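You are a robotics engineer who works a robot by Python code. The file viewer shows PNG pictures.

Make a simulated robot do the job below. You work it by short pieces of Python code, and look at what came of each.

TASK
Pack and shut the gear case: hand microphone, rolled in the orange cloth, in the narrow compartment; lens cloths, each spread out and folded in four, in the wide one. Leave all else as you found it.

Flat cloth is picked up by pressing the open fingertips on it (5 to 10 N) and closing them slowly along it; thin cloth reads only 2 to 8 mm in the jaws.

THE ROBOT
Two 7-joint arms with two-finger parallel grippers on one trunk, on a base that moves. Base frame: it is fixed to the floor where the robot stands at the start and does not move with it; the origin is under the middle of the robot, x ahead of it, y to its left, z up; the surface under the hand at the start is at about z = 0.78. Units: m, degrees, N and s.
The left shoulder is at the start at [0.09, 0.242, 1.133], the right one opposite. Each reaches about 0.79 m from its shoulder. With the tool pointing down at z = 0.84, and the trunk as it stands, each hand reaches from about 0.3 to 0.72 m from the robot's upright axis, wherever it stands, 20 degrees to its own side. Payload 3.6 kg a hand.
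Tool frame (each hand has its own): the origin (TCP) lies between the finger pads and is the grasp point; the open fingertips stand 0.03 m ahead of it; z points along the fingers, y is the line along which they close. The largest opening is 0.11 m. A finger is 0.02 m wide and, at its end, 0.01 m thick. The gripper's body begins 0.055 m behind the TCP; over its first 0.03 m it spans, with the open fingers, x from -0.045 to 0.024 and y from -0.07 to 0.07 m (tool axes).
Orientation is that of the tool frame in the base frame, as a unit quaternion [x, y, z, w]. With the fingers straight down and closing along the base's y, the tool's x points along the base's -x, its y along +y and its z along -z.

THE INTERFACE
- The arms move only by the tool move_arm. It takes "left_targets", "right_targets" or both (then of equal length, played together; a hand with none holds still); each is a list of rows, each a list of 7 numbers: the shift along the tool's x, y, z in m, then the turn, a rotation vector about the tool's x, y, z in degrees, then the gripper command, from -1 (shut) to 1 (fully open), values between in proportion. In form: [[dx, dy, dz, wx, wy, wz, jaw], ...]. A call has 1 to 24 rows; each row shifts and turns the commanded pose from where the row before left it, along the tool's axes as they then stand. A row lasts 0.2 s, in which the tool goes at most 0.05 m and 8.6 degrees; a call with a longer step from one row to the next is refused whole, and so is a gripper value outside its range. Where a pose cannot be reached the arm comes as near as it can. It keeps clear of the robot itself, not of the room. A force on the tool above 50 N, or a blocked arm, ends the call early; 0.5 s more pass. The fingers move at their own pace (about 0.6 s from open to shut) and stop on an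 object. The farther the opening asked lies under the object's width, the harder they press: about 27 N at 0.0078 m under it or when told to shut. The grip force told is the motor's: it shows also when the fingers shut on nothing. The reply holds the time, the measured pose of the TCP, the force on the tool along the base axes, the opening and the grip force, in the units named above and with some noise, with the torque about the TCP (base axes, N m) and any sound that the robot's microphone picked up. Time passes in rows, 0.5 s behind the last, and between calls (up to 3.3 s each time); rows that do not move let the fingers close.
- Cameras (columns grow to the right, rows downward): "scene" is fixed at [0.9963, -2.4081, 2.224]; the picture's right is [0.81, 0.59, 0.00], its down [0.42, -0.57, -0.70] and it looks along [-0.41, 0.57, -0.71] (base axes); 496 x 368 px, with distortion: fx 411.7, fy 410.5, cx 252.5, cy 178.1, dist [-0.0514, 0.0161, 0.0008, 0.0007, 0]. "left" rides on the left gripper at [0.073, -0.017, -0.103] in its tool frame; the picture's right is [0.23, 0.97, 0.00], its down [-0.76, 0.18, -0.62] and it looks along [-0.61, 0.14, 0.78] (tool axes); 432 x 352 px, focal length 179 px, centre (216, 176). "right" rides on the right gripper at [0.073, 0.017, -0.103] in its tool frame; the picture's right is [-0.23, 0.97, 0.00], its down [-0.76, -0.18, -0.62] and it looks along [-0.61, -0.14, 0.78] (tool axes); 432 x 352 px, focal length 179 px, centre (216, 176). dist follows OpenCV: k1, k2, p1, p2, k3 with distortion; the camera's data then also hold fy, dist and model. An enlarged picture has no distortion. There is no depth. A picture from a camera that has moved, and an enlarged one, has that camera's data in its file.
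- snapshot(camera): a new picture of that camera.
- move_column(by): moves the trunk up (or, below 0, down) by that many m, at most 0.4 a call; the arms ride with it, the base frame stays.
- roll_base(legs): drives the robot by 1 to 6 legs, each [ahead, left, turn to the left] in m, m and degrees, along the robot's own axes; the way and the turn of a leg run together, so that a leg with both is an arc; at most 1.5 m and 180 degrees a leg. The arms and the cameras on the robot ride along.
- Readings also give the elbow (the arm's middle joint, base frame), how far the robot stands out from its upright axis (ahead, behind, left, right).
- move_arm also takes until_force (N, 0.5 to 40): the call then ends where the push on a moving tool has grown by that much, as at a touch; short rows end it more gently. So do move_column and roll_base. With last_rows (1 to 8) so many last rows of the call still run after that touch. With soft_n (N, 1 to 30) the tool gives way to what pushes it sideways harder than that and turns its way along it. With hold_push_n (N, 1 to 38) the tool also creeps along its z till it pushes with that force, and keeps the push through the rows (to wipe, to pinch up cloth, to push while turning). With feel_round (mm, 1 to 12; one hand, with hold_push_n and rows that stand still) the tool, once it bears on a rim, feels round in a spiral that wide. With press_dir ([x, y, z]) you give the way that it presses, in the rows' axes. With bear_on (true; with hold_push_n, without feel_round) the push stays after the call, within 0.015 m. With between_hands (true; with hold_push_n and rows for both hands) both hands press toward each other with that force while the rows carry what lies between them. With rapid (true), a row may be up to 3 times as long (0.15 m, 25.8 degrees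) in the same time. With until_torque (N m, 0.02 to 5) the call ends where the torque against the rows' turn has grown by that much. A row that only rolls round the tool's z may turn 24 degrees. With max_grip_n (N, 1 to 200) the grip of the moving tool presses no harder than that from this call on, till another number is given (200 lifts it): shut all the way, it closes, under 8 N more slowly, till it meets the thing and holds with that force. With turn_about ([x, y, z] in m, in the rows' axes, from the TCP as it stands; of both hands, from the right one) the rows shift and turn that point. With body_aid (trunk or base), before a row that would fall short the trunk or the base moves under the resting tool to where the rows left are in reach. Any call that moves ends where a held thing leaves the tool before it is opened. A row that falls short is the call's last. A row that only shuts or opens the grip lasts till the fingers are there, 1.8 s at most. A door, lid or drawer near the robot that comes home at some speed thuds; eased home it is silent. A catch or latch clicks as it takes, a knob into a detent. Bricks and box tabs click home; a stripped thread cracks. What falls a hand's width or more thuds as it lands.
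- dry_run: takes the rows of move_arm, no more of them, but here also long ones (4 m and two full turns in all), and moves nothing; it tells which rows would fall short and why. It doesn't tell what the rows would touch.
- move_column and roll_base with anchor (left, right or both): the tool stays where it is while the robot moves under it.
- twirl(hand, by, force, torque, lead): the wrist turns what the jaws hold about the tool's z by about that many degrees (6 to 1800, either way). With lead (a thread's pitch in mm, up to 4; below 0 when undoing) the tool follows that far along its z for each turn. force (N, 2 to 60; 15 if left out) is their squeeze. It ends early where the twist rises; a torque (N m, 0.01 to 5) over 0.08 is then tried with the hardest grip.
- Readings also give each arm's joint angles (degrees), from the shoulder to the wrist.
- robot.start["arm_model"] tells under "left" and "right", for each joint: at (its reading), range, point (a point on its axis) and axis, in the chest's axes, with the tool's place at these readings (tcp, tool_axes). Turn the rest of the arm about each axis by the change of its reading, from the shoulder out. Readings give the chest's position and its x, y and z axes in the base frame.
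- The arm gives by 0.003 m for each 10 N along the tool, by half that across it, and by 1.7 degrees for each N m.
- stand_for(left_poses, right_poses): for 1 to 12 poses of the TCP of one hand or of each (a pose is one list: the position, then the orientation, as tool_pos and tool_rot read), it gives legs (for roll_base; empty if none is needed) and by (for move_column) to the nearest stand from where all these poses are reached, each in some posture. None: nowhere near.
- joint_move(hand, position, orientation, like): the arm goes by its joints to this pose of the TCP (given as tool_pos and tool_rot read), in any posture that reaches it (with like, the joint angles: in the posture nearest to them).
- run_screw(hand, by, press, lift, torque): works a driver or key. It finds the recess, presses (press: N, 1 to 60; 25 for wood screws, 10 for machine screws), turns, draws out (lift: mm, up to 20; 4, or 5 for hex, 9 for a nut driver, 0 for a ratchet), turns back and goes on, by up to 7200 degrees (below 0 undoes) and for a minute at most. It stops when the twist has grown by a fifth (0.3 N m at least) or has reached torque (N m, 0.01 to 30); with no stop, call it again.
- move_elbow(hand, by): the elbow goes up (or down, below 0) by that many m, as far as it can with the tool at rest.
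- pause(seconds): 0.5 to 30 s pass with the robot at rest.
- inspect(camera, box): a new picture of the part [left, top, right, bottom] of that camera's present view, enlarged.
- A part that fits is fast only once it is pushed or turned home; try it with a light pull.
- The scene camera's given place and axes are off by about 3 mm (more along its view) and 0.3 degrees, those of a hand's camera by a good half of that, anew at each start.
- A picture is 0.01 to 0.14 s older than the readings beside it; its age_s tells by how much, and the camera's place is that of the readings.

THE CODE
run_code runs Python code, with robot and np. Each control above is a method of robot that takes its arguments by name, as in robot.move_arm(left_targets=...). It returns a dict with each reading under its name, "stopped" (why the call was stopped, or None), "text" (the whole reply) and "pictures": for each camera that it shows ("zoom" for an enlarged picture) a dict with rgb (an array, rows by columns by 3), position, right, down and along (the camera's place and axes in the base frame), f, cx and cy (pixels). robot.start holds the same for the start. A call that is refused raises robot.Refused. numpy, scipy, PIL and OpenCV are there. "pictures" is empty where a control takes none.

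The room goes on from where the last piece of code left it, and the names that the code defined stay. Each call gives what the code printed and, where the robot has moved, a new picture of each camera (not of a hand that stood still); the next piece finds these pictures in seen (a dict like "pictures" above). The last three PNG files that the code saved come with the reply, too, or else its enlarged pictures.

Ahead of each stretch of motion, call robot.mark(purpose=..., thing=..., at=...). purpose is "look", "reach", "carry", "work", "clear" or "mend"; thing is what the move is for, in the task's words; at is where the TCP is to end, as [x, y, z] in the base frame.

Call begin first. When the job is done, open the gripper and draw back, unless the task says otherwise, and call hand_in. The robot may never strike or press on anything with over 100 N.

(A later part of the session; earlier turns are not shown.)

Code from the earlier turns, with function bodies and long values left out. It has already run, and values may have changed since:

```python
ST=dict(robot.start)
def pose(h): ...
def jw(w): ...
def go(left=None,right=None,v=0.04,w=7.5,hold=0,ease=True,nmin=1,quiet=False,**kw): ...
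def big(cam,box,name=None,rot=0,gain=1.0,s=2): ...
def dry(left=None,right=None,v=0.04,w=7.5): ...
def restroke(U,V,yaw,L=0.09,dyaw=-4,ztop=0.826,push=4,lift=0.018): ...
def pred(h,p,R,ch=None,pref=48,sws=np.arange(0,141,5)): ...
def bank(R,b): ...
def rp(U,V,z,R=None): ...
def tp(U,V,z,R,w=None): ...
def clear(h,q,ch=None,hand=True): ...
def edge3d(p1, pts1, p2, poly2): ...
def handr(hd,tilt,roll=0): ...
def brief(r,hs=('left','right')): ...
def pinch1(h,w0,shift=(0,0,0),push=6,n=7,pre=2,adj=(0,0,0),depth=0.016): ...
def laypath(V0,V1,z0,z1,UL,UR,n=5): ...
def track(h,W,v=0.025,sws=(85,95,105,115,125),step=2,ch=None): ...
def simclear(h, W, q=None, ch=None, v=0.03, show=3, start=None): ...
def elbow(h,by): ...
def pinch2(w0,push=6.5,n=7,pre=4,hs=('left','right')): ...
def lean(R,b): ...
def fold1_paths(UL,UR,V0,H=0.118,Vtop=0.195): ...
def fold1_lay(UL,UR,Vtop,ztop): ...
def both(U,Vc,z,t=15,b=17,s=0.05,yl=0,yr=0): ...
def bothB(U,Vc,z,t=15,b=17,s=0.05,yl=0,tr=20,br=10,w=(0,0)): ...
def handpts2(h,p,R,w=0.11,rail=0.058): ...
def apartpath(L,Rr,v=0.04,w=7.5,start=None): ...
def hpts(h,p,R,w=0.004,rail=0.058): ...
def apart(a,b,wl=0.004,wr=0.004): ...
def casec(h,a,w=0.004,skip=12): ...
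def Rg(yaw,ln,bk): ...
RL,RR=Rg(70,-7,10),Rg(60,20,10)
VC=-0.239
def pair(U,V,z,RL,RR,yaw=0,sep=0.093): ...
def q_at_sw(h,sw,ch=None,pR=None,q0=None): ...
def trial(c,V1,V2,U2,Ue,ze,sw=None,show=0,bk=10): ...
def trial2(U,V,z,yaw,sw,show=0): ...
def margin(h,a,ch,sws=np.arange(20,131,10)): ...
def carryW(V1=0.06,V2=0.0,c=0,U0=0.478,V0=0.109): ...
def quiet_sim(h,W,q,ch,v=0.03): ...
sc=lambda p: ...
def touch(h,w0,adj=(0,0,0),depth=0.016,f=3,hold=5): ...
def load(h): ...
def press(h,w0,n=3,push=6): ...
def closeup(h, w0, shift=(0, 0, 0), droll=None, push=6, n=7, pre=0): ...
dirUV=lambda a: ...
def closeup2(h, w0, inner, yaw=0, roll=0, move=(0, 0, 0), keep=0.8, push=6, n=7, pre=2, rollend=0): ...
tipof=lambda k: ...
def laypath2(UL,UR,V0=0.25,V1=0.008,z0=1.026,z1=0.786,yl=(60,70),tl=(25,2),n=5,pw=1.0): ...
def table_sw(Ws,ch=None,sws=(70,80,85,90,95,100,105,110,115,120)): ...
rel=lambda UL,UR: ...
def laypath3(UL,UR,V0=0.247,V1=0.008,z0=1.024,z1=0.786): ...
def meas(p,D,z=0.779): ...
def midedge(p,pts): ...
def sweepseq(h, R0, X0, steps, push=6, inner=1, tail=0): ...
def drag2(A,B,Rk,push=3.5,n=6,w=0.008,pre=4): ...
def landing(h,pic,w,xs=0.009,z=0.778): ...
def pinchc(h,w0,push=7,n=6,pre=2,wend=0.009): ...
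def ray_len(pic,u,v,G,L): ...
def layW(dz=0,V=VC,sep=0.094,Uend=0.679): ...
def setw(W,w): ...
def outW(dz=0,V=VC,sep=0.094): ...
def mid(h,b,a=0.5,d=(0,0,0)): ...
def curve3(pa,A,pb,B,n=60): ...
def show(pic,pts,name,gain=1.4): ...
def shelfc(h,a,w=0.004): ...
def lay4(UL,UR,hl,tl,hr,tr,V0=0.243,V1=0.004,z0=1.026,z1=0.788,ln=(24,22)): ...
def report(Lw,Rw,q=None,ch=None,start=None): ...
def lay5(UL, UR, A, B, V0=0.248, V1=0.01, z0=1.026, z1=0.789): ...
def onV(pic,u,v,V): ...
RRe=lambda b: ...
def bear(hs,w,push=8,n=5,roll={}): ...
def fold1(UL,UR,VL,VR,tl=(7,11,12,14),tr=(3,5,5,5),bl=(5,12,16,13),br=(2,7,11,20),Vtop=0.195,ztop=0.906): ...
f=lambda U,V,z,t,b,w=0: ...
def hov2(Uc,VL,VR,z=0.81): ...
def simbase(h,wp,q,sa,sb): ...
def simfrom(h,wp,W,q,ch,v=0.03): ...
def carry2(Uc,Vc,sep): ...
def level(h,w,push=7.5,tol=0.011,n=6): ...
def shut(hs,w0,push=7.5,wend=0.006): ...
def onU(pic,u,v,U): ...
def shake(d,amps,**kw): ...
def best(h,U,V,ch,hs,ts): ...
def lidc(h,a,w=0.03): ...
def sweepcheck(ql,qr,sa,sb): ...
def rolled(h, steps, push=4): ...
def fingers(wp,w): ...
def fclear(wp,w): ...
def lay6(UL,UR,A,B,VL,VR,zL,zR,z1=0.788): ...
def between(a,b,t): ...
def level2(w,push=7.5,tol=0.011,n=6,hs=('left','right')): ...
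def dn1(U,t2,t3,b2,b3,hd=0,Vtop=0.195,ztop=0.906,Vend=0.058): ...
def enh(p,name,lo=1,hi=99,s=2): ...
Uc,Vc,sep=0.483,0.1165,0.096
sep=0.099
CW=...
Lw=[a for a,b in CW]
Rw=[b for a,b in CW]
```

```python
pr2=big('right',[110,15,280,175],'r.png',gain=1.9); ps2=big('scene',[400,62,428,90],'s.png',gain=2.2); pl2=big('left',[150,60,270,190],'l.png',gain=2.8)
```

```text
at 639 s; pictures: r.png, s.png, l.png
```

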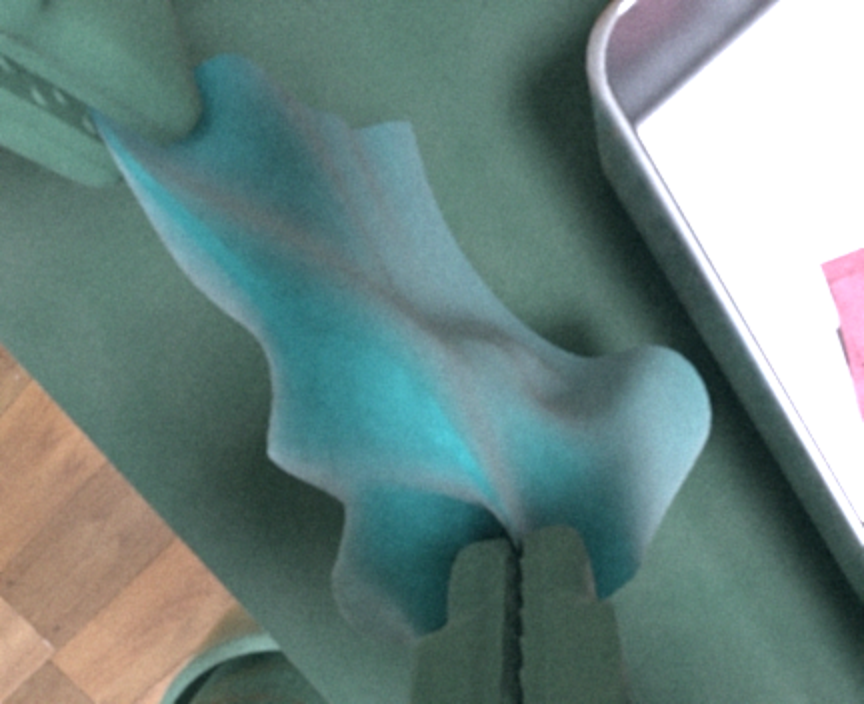

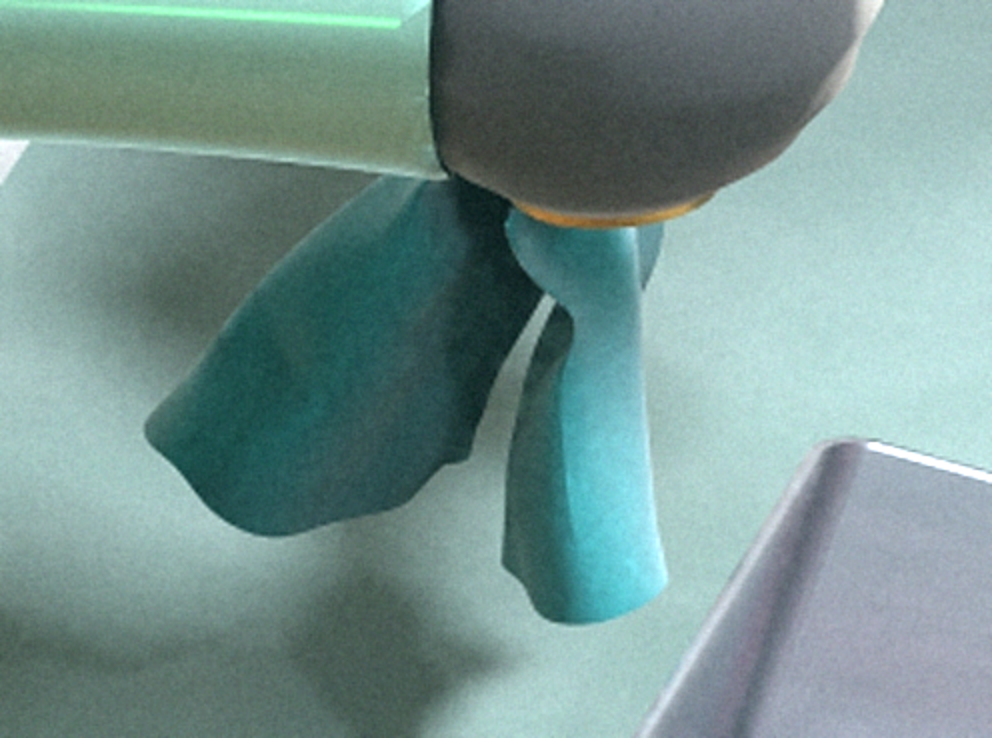

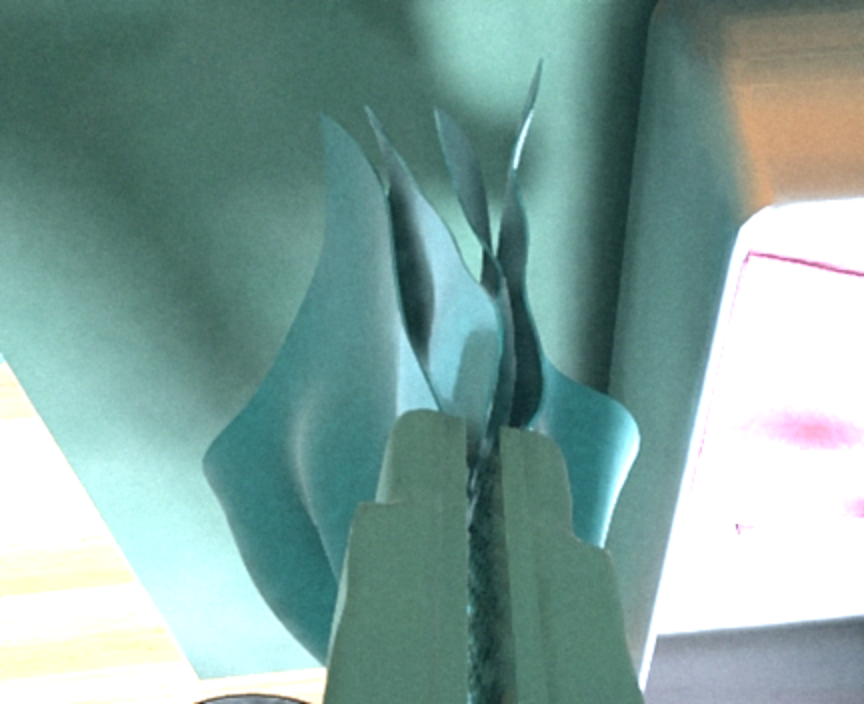

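```python
CW=[pair(0.470,-0.19,0.972,Rg(72,-19,3),Rg(62,13,3),0,sep),pair(0.474,-0.283,0.962,Rg(72,-18,3),Rg(62,14,3),0,sep)]
TW=[pair(0.505,-0.275,0.950,Rg(71,-16,5),Rg(61,15,5),0,sep),pair(0.540,-0.257,0.928,Rg(70,-13,7),Rg(60,17,7),0,sep),pair(0.585,VC,0.897,Rg(70,-9,8),Rg(60,19,8),0,sep)]
Lw=[a for a,b in CW+TW];Rw=[b for a,b in CW+TW]
simclear('left',Lw,show=2);simclear('right',Rw,show=3);apartpath(Lw,Rw);print(dry(Lw,Rw));print([round(casec('right',b),3) for b in Rw],[round(casec('left',b),3) for b in Lw])
```

```text
0 [ 0.47 -0.06  1.  ] err0.000 sw70 clr39 [  78   36  -52  118  134 -126    0] [0.31 0.21 1.04]
   2 [ 0.47 -0.11  1.  ] err0.000 sw78 clr73 [  80   27  -56  118  130 -125    7] [0.34 0.18 1.04]
   4 [ 0.47 -0.18  1.  ] err0.000 sw85 clr122 [  82   17  -61  115  126 -124   13] [0.38 0.13 1.05]
   6 [ 0.47 -0.22  0.99] err0.000 sw88 clr163 [  82    9  -64  109  121 -123   14] [0.39 0.08 1.04]
   8 [ 0.52 -0.21  0.97] err0.000 sw82 clr173 [  79    7  -63  101  114 -126    4] [0.39 0.08 1.03]
   10 [ 0.57 -0.19  0.93] err0.000 sw77 clr189 [  77    5  -61   90  106 -127   -6] [0.39 0.06 1.01]
   11 [ 0.58 -0.18  0.93] err0.000 sw75 clr195 [  76    4  -61   87  104 -126   -9] [0.39 0.06 1.01]
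left min clearance 39 mm max err 0.000 end swivel 75
   0 [ 0.47 -0.17  1.  ] err0.000 sw125 clr472 [ 115   23  -94  117 -110   87   18] [ 0.52 -0.5   1.2 ]
   3 [ 0.47 -0.26  1.  ] err0.000 sw117 clr556 [ 117   39  -95  131 -110   88   17] [ 0.5  -0.59  1.2 ]
   6 [ 0.47 -0.34  0.99] err0.000 sw101 clr637 [ 117   58  -98  139 -110   87    6] [ 0.45 -0.68  1.18]
   9 [ 0.55 -0.31  0.95] err0.000 sw101 clr616 [ 110   52 -101  125 -116   78    4] [ 0.47 -0.65  1.16]
   11 [ 0.58 -0.3   0.93] err0.000 sw101 clr607 [ 106   49 -101  118 -116   73    1] [ 0.48 -0.64  1.15]
right min clearance 472 mm max err 0.000 end swivel 101
apart [0.027 0.026 0.026 0.026 0.026 0.026 0.025 0.026 0.026 0.026]
True
[np.float64(0.159), np.float64(0.147), np.float64(0.13), np.float64(0.106), np.float64(0.075)] [np.float64(0.166), np.float64(0.156), np.float64(0.142), np.float64(0.116), np.float64(0.08)]
at 639 s; pictures: scene
```

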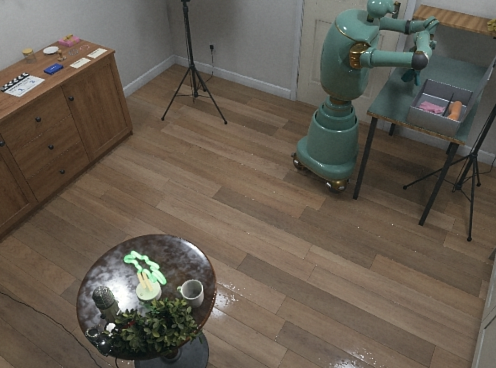

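```python
robot.mark(purpose='carry',thing='folded teal lens cloth',at=[float(v) for v in Lw[-1][0]])
r=go(Lw[:2],Rw[:2],v=0.018,quiet=True)
r=go(Lw[2:4],Rw[2:4],v=0.012,hold=1)
pr=big('right',[0,0,432,352],'r.png',gain=1.4); ps2=big('scene',[392,70,452,125],'s.png',gain=1.8); pl=big('left',[0,0,432,352],'l.png',gain=1.6)
```

```text
left tip [ 0.5411 -0.2068  0.9276] F [0.4, -1.7, -0.4] w 0.0034 g 26.9 q [  78    7  -62   98  113 -128    1] elb [0.389 0.074 1.021] clr 0.178
  right tip [ 0.5401 -0.3064  0.9282] F [-0.4, 2.3, 0.2] w 0.0017 g 27.0 q [ 110   54  -99  128 -116   81    5] elb [ 0.469 -0.657  1.159]
at 644 s; pictures: scene, right, left, r.png, s.png, l.png
```

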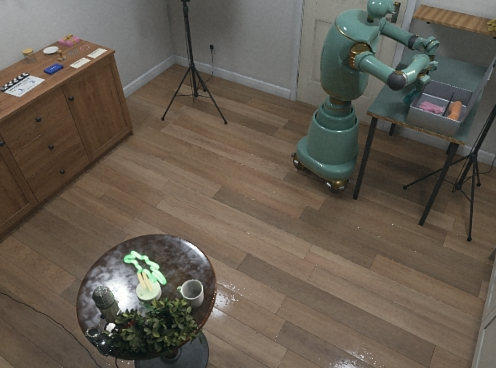

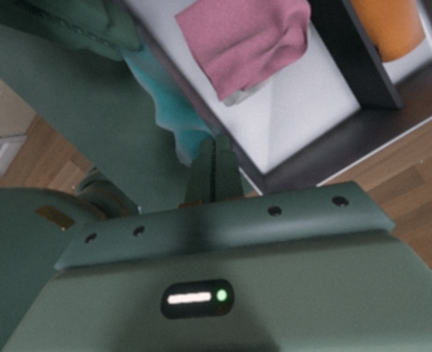

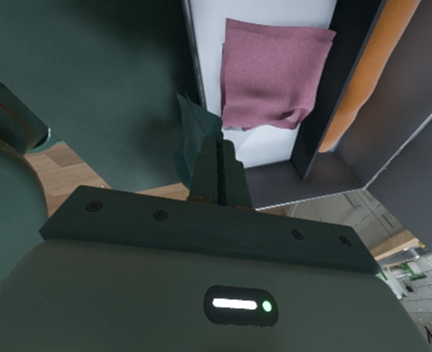

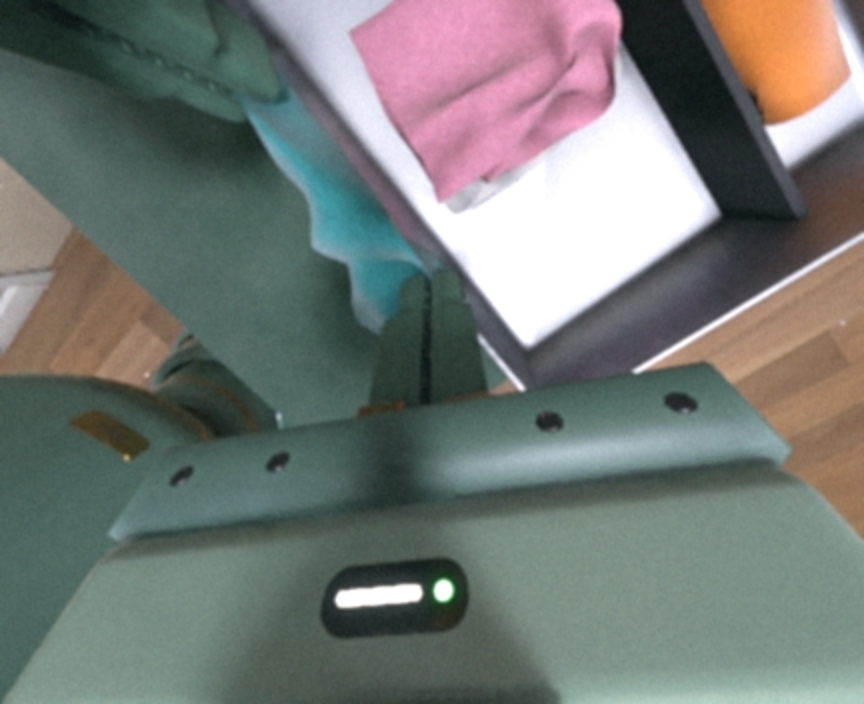

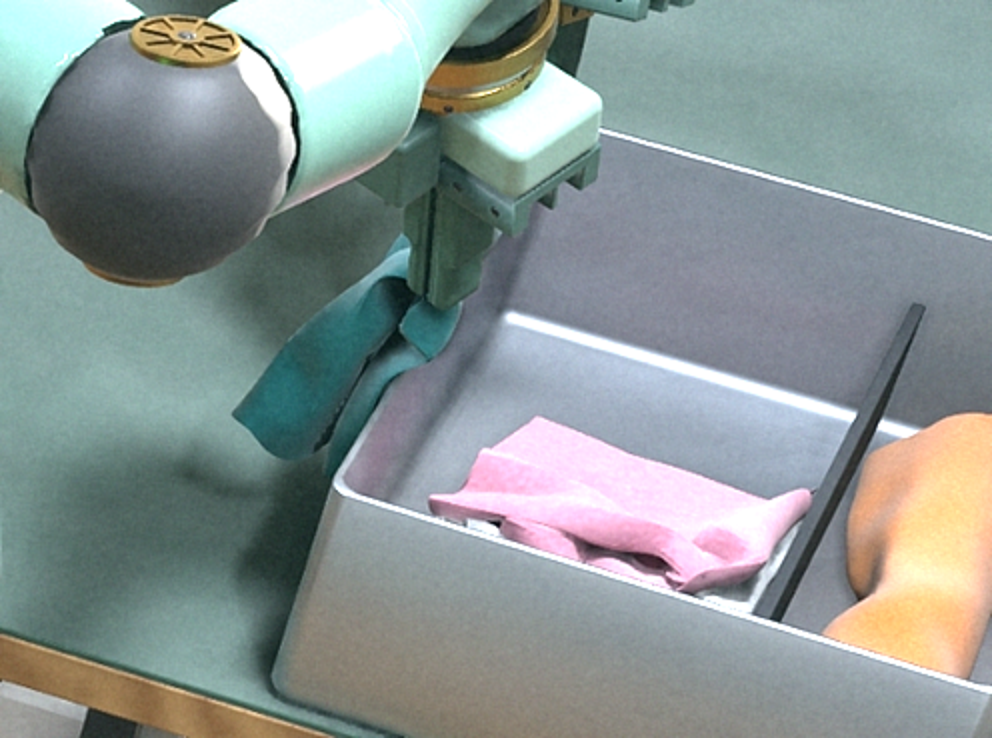

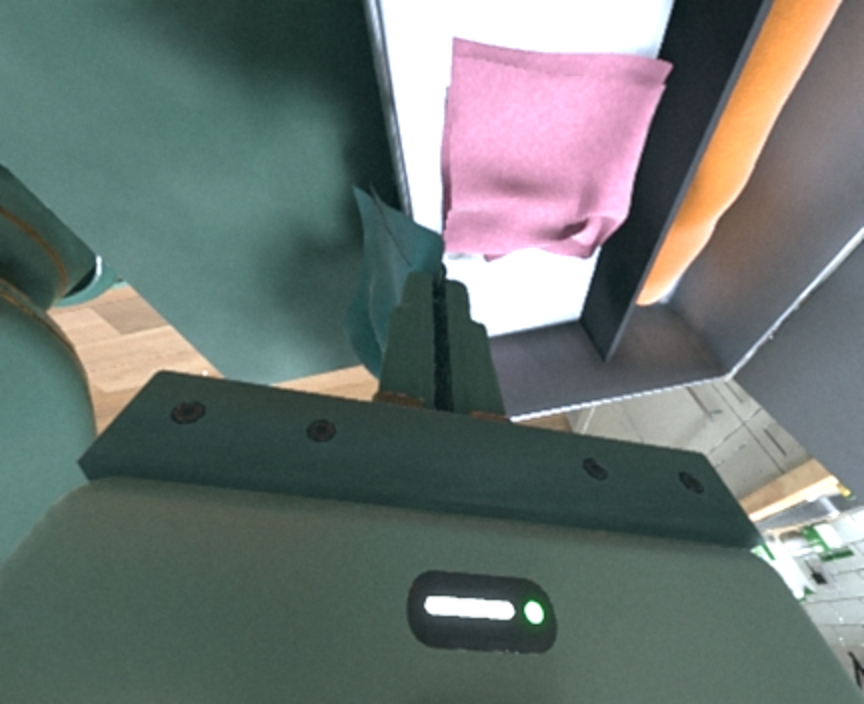

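```python
r=go(Lw[4:],Rw[4:],v=0.012,hold=1)
pr=big('right',[0,0,432,352],'r.png',gain=1.4); ps2=big('scene',[400,78,450,120],'s.png',gain=1.8); pl=big('left',[0,0,432,352],'l.png',gain=1.6)
```

```text
left tip [ 0.5846 -0.189   0.8967] F [0.1, -1.7, -0.6] w 0.0034 g 26.9 q [  76    4  -61   88  104 -127   -9] elb [0.387 0.059 1.011] clr 0.194
  right tip [ 0.5851 -0.2886  0.8968] F [-0.3, 2.1, 0.4] w 0.0017 g 27.1 q [ 105   50 -101  118 -117   73    1] elb [ 0.483 -0.637  1.143]
at 647 s; pictures: scene, right, left, r.png, s.png, l.png
```

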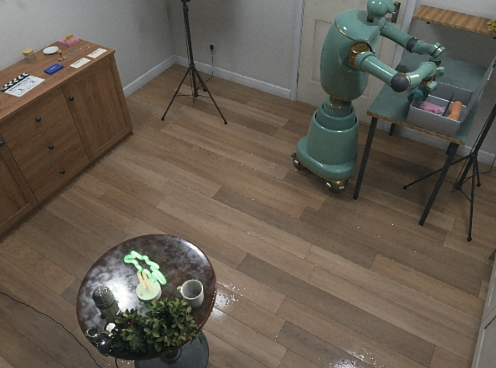

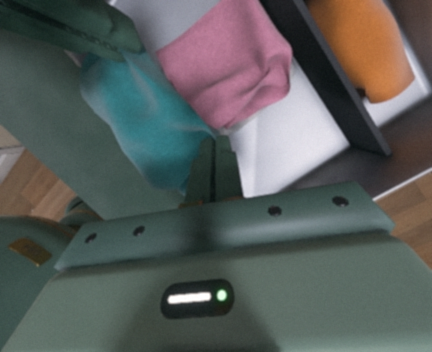

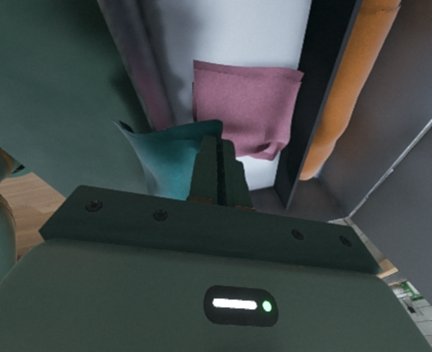

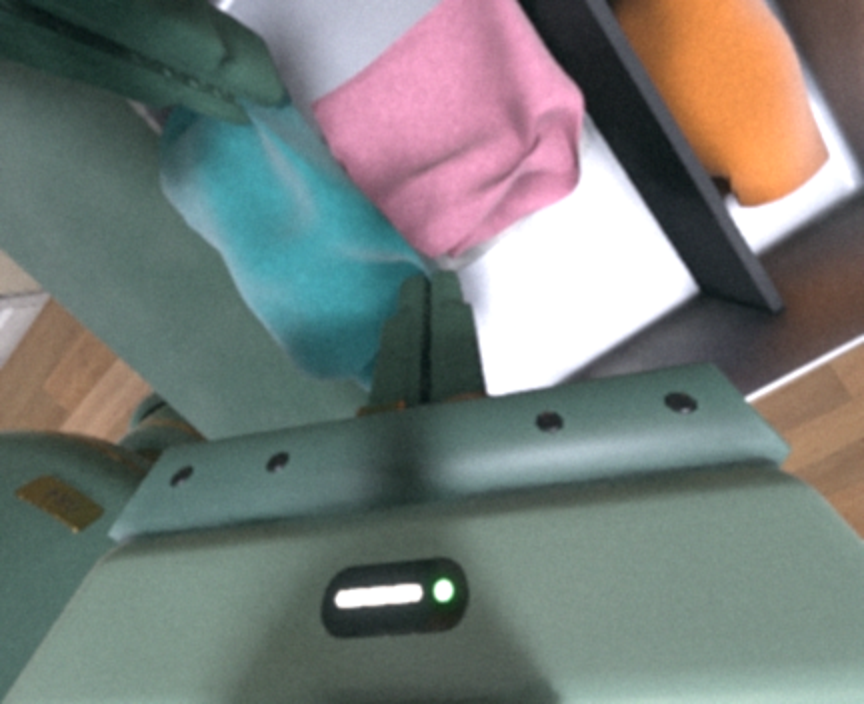

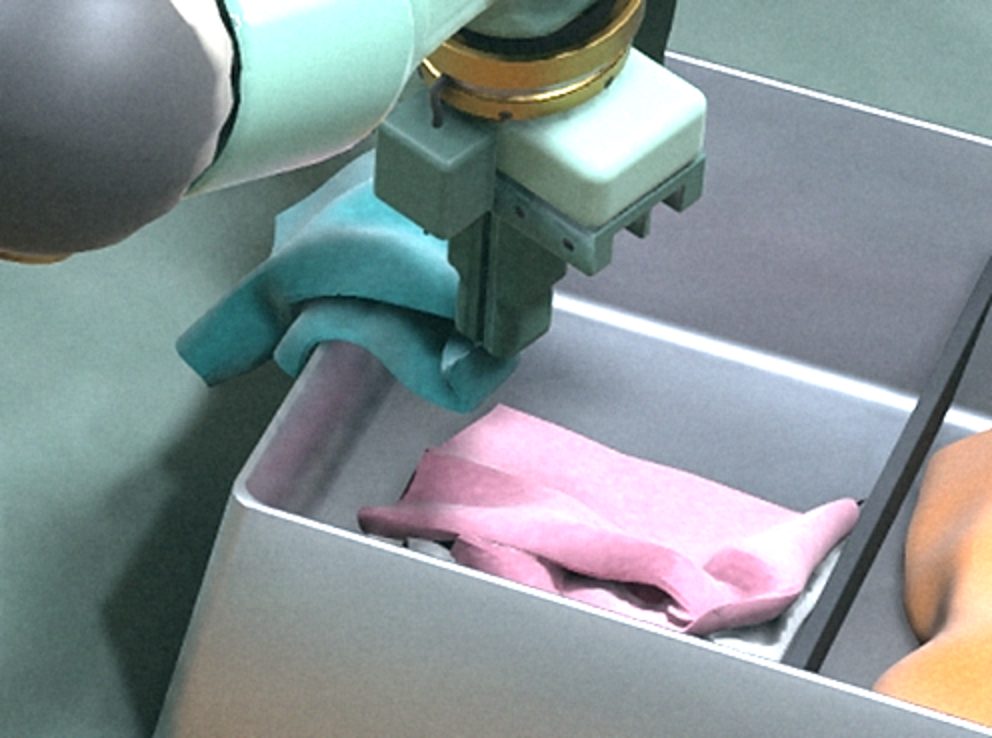

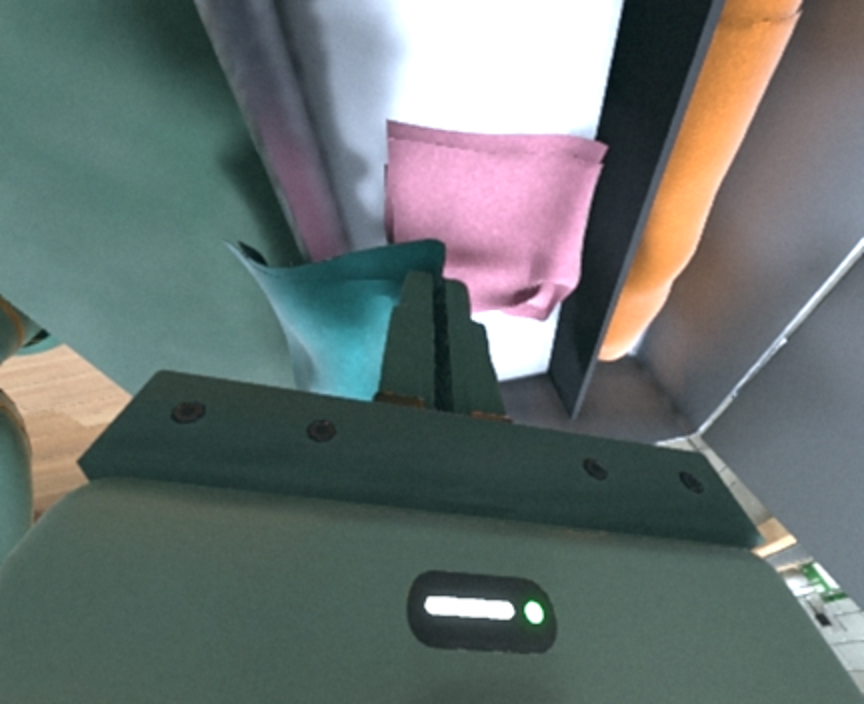

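```python
dz=0.026
W_=layW(dz,sep=sep,Uend=0.681)[2:]
W_[0]=pair(0.620,VC,0.876,Rg(70,-7,6),Rg(60,20,6),0,sep);W_[1]=pair(0.650,VC,0.852,Rg(70,-7,7),Rg(60,20,7),0,sep)
Lw=[a for a,b in W_];Rw=[b for a,b in W_]
apartpath(Lw,Rw);print(dry(Lw,Rw));print([round(casec('right',b),3) for b in Rw],[round(casec('left',b),3) for b in Lw])
robot.mark(purpose='carry',thing='folded teal lens cloth',at=[float(v) for v in Lw[-1][0]])
r=go(Lw,Rw,v=0.012,until_force=6)
pr=big('right',[0,0,432,352],'r.png',gain=1.2); ps2=big('scene',[408,84,468,130],'s.png',gain=1.6); pl=big('left',[0,0,432,352],'l.png',gain=1.3)
```

```text
apart [0.026 0.026 0.026 0.026 0.026]
True
[np.float64(0.057), np.float64(0.042), np.float64(0.026)] [np.float64(0.067), np.float64(0.053), np.float64(0.042)]
  left tip [ 0.6811 -0.189   0.8236] F [0.8, -1.7, 0.4] w 0.0034 g 26.5 q [  76   -9  -57   50   80 -105  -42] elb [ 0.396 -0.013  1.016] clr 0.255
  right tip [ 0.6809 -0.2883  0.8233] F [-0.3, 1.8, 0.7] w 0.0017 g 27.4 q [  95   42 -100   93 -112   63  -15] elb [ 0.499 -0.603  1.1  ]
at 652 s; pictures: scene, right, left, r.png, s.png, l.png
```

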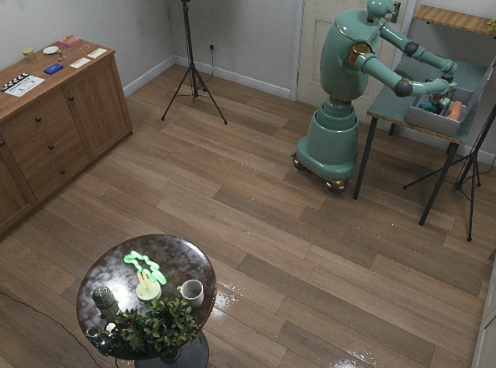

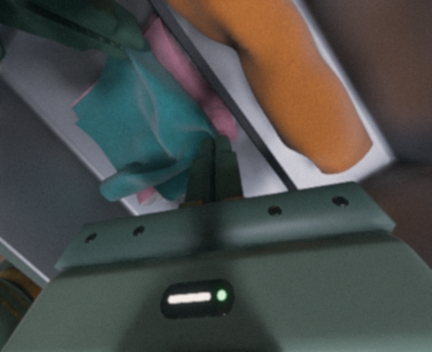

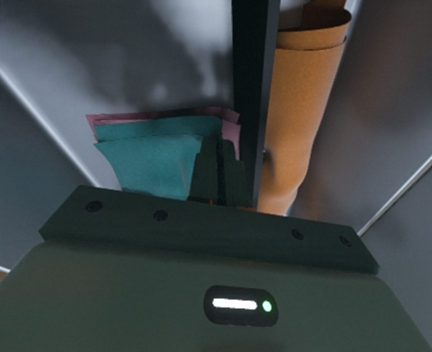

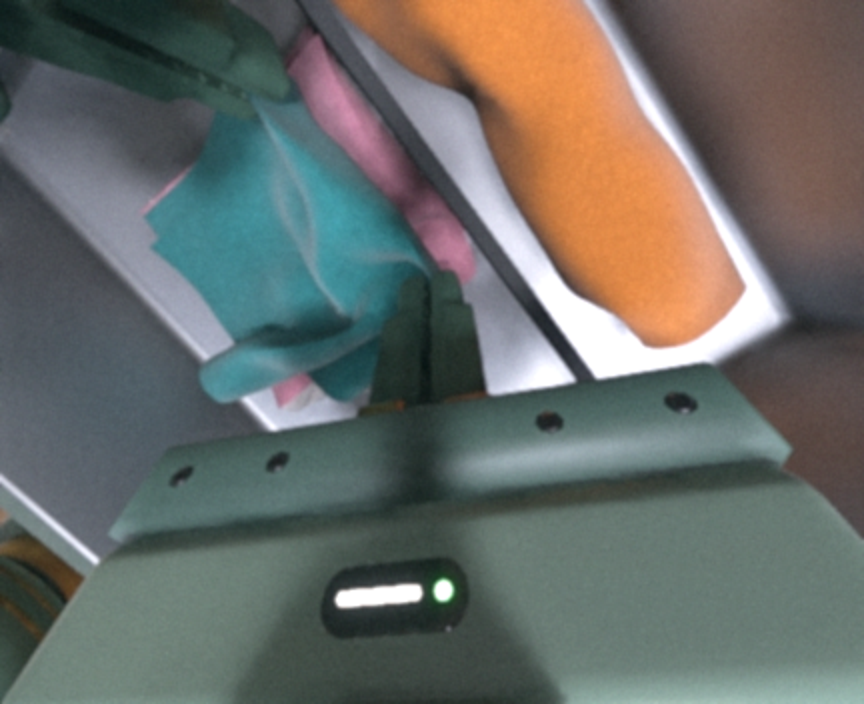

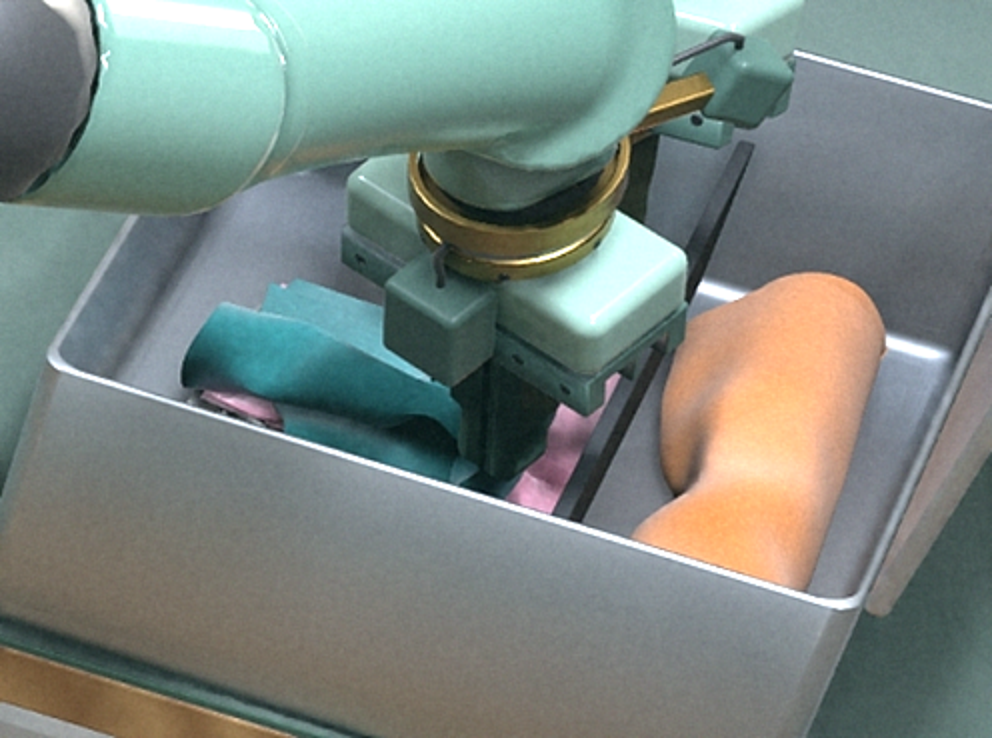

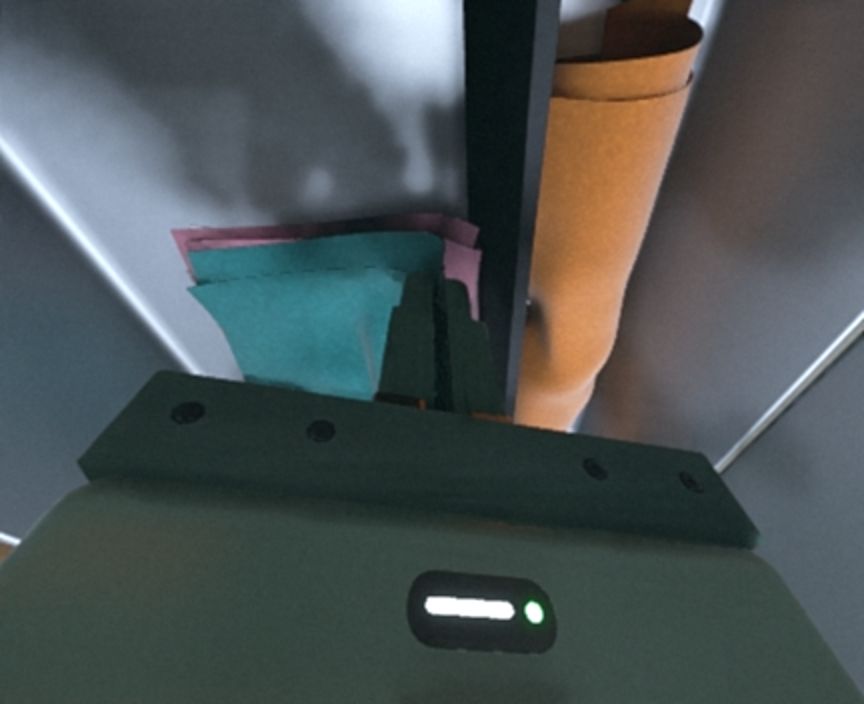

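```python
pr2=big('right',[60,40,240,215],'r.png',gain=1.4); ps2=big('scene',[414,96,446,120],'s.png',gain=2.0); pl2=big('left',[75,100,245,215],'l.png',gain=1.6)
```

```text
at 652 s; pictures: r.png, s.png, l.png
```

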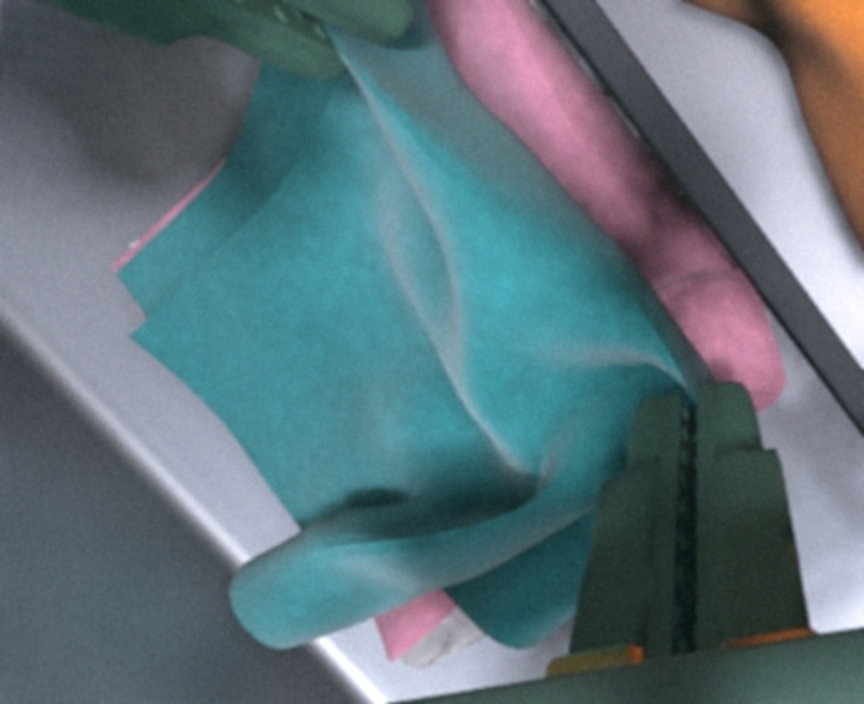

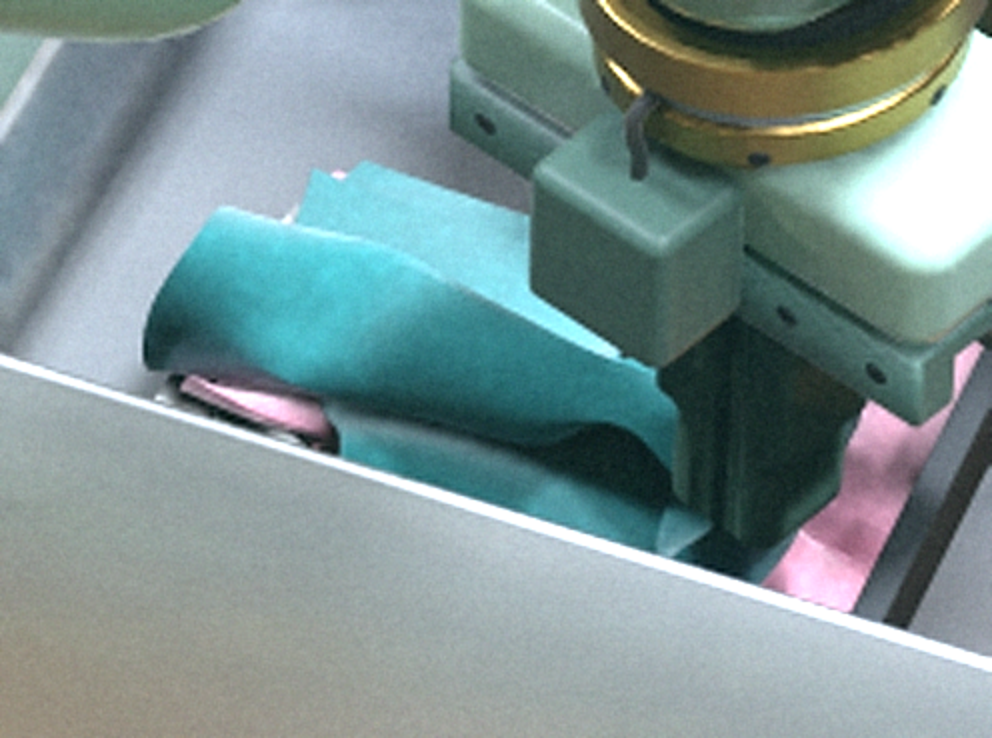

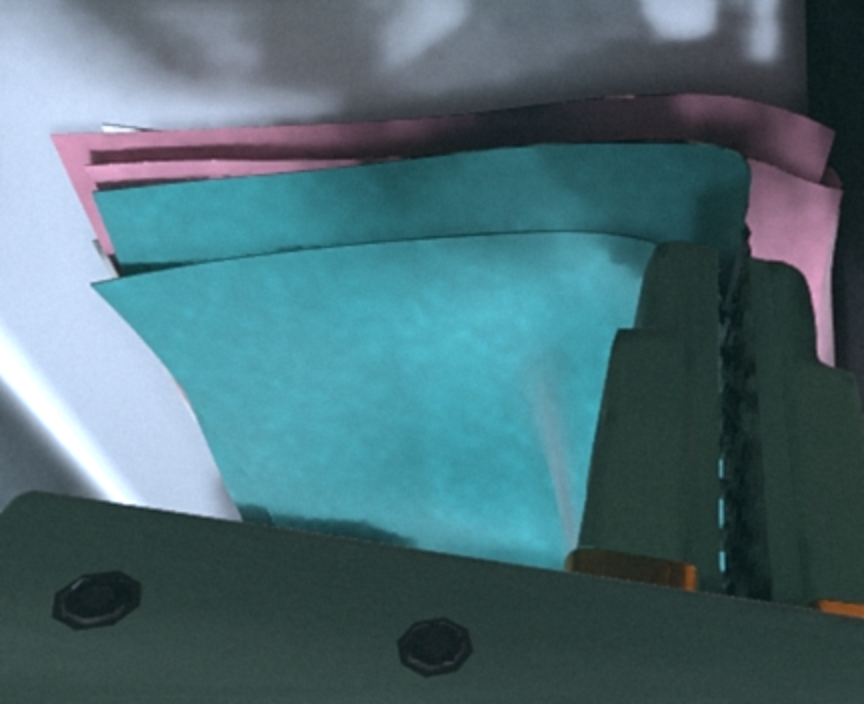

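```python
O_=setw([pair(0.685,VC,0.822,RL,RR,0,sep)],0.012)+setw([pair(0.687,VC,0.838,RL,RR,0,sep+0.004)],0.014)+setw([pair(0.672,VC,0.885,RL,RR,0,sep+0.014)],0.016)
Lw=[a for a,b in O_];Rw=[b for a,b in O_]
print([round(casec('right',b,0.016),3) for b in Rw],[round(casec('left',b,0.016),3) for b in Lw])
robot.mark(purpose='clear',thing='folded teal lens cloth',at=[float(v) for v in Lw[-1][0]])
r=go(Lw[:1],Rw[:1],v=0.004,hold=1,quiet=True)
r=go(Lw[1:],Rw[1:],v=0.014,hold=1)
pr=big('right',[0,0,432,352],'r.png',gain=1.2); ps2=big('scene',[414,92,454,124],'s.png',gain=1.8); pl=big('left',[0,0,432,352],'l.png',gain=1.3)
```

```text
[np.float64(0.026), np.float64(0.032), np.float64(0.065)] [np.float64(0.041), np.float64(0.057), np.float64(0.086)]
  left tip [ 0.6711 -0.1819  0.8858] F [0.5, -0.1, 0.3] w 0.016 g 0.0 q [  79   -6  -55   60   89 -118  -32] elb [0.402 0.005 1.031] clr 0.242
  right tip [ 0.6713 -0.2951  0.8851] F [0.1, 0.1, -0.2] w 0.016 g 0.0 q [ 102   46  -99   99 -111   70  -14] elb [ 0.493 -0.621  1.13 ]
at 655 s; pictures: scene, right, left, r.png, s.png, l.png
```

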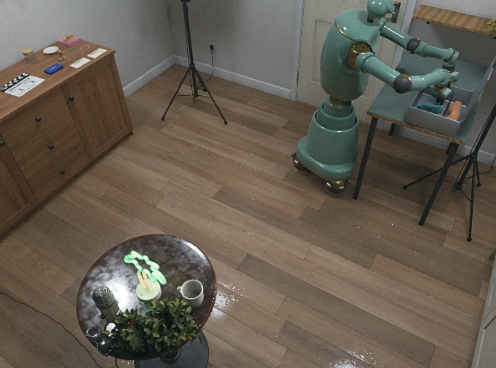

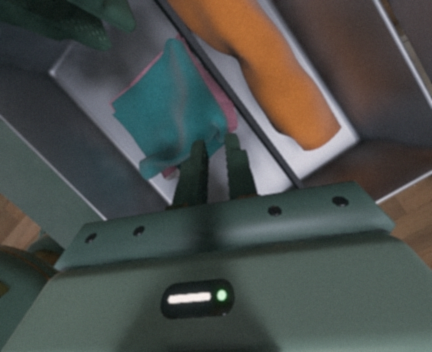

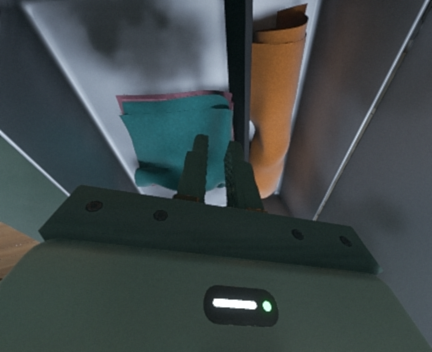

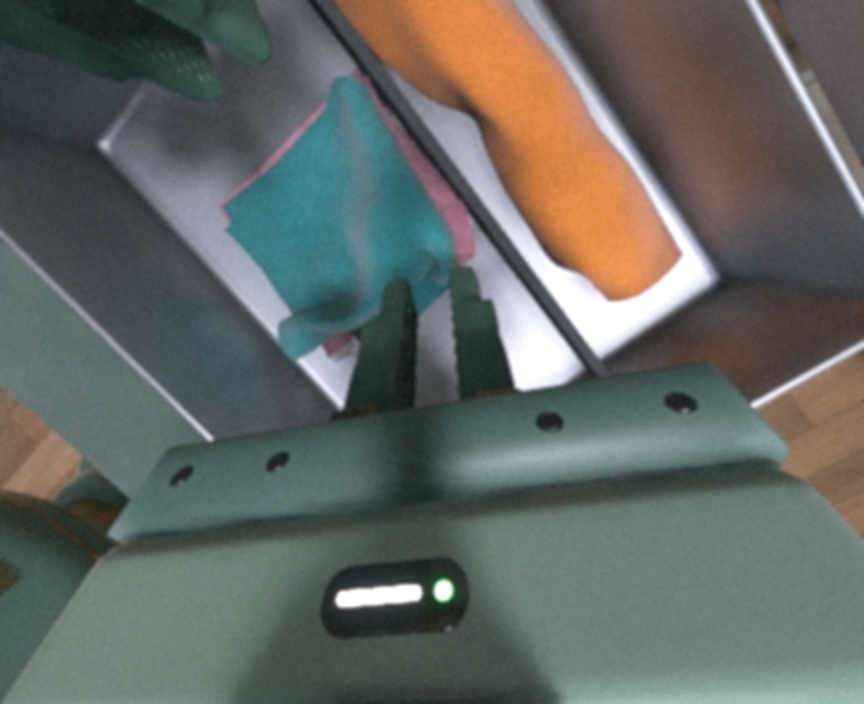

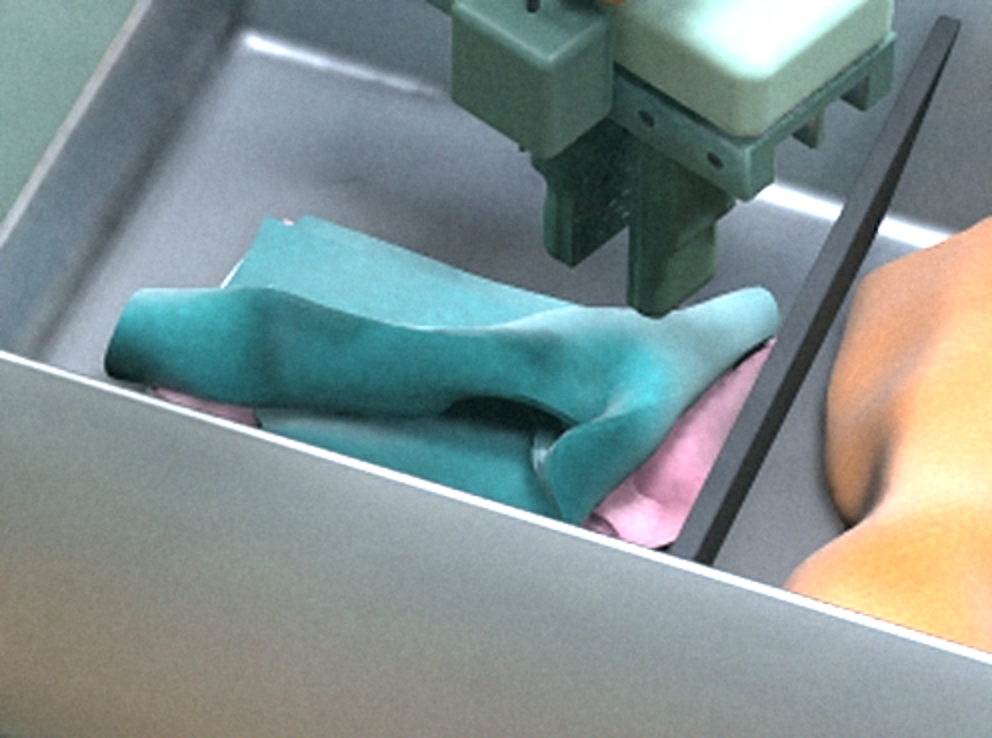

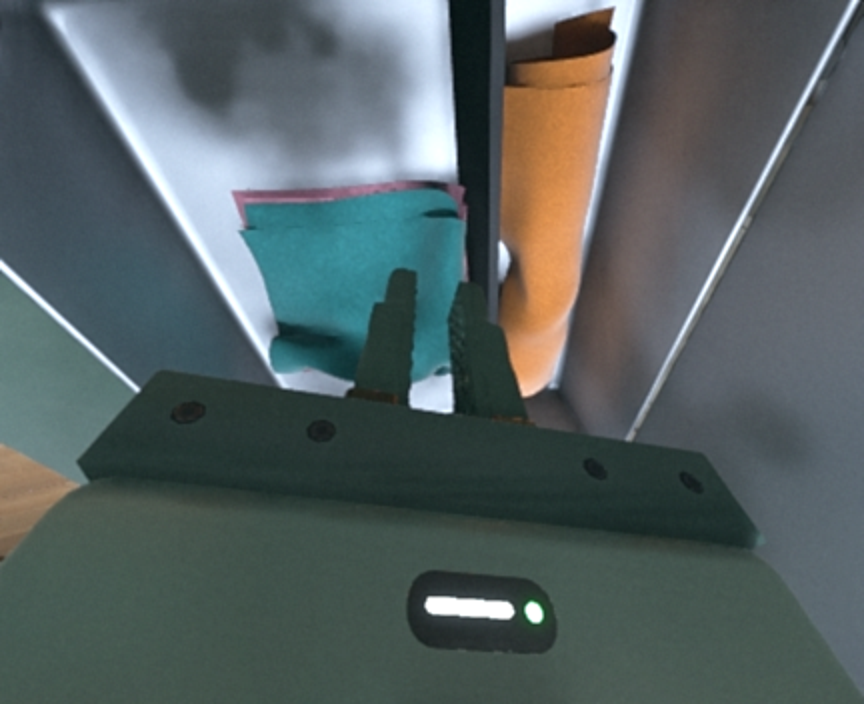

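```python
pr2=big('right',[100,25,250,190],'r.png',gain=1.4); pl2=big('left',[105,80,250,200],'l.png',gain=1.7); ps2=big('scene',[414,96,450,120],'s.png',gain=1.8)
```

```text
at 655 s; pictures: r.png, l.png, s.png
```

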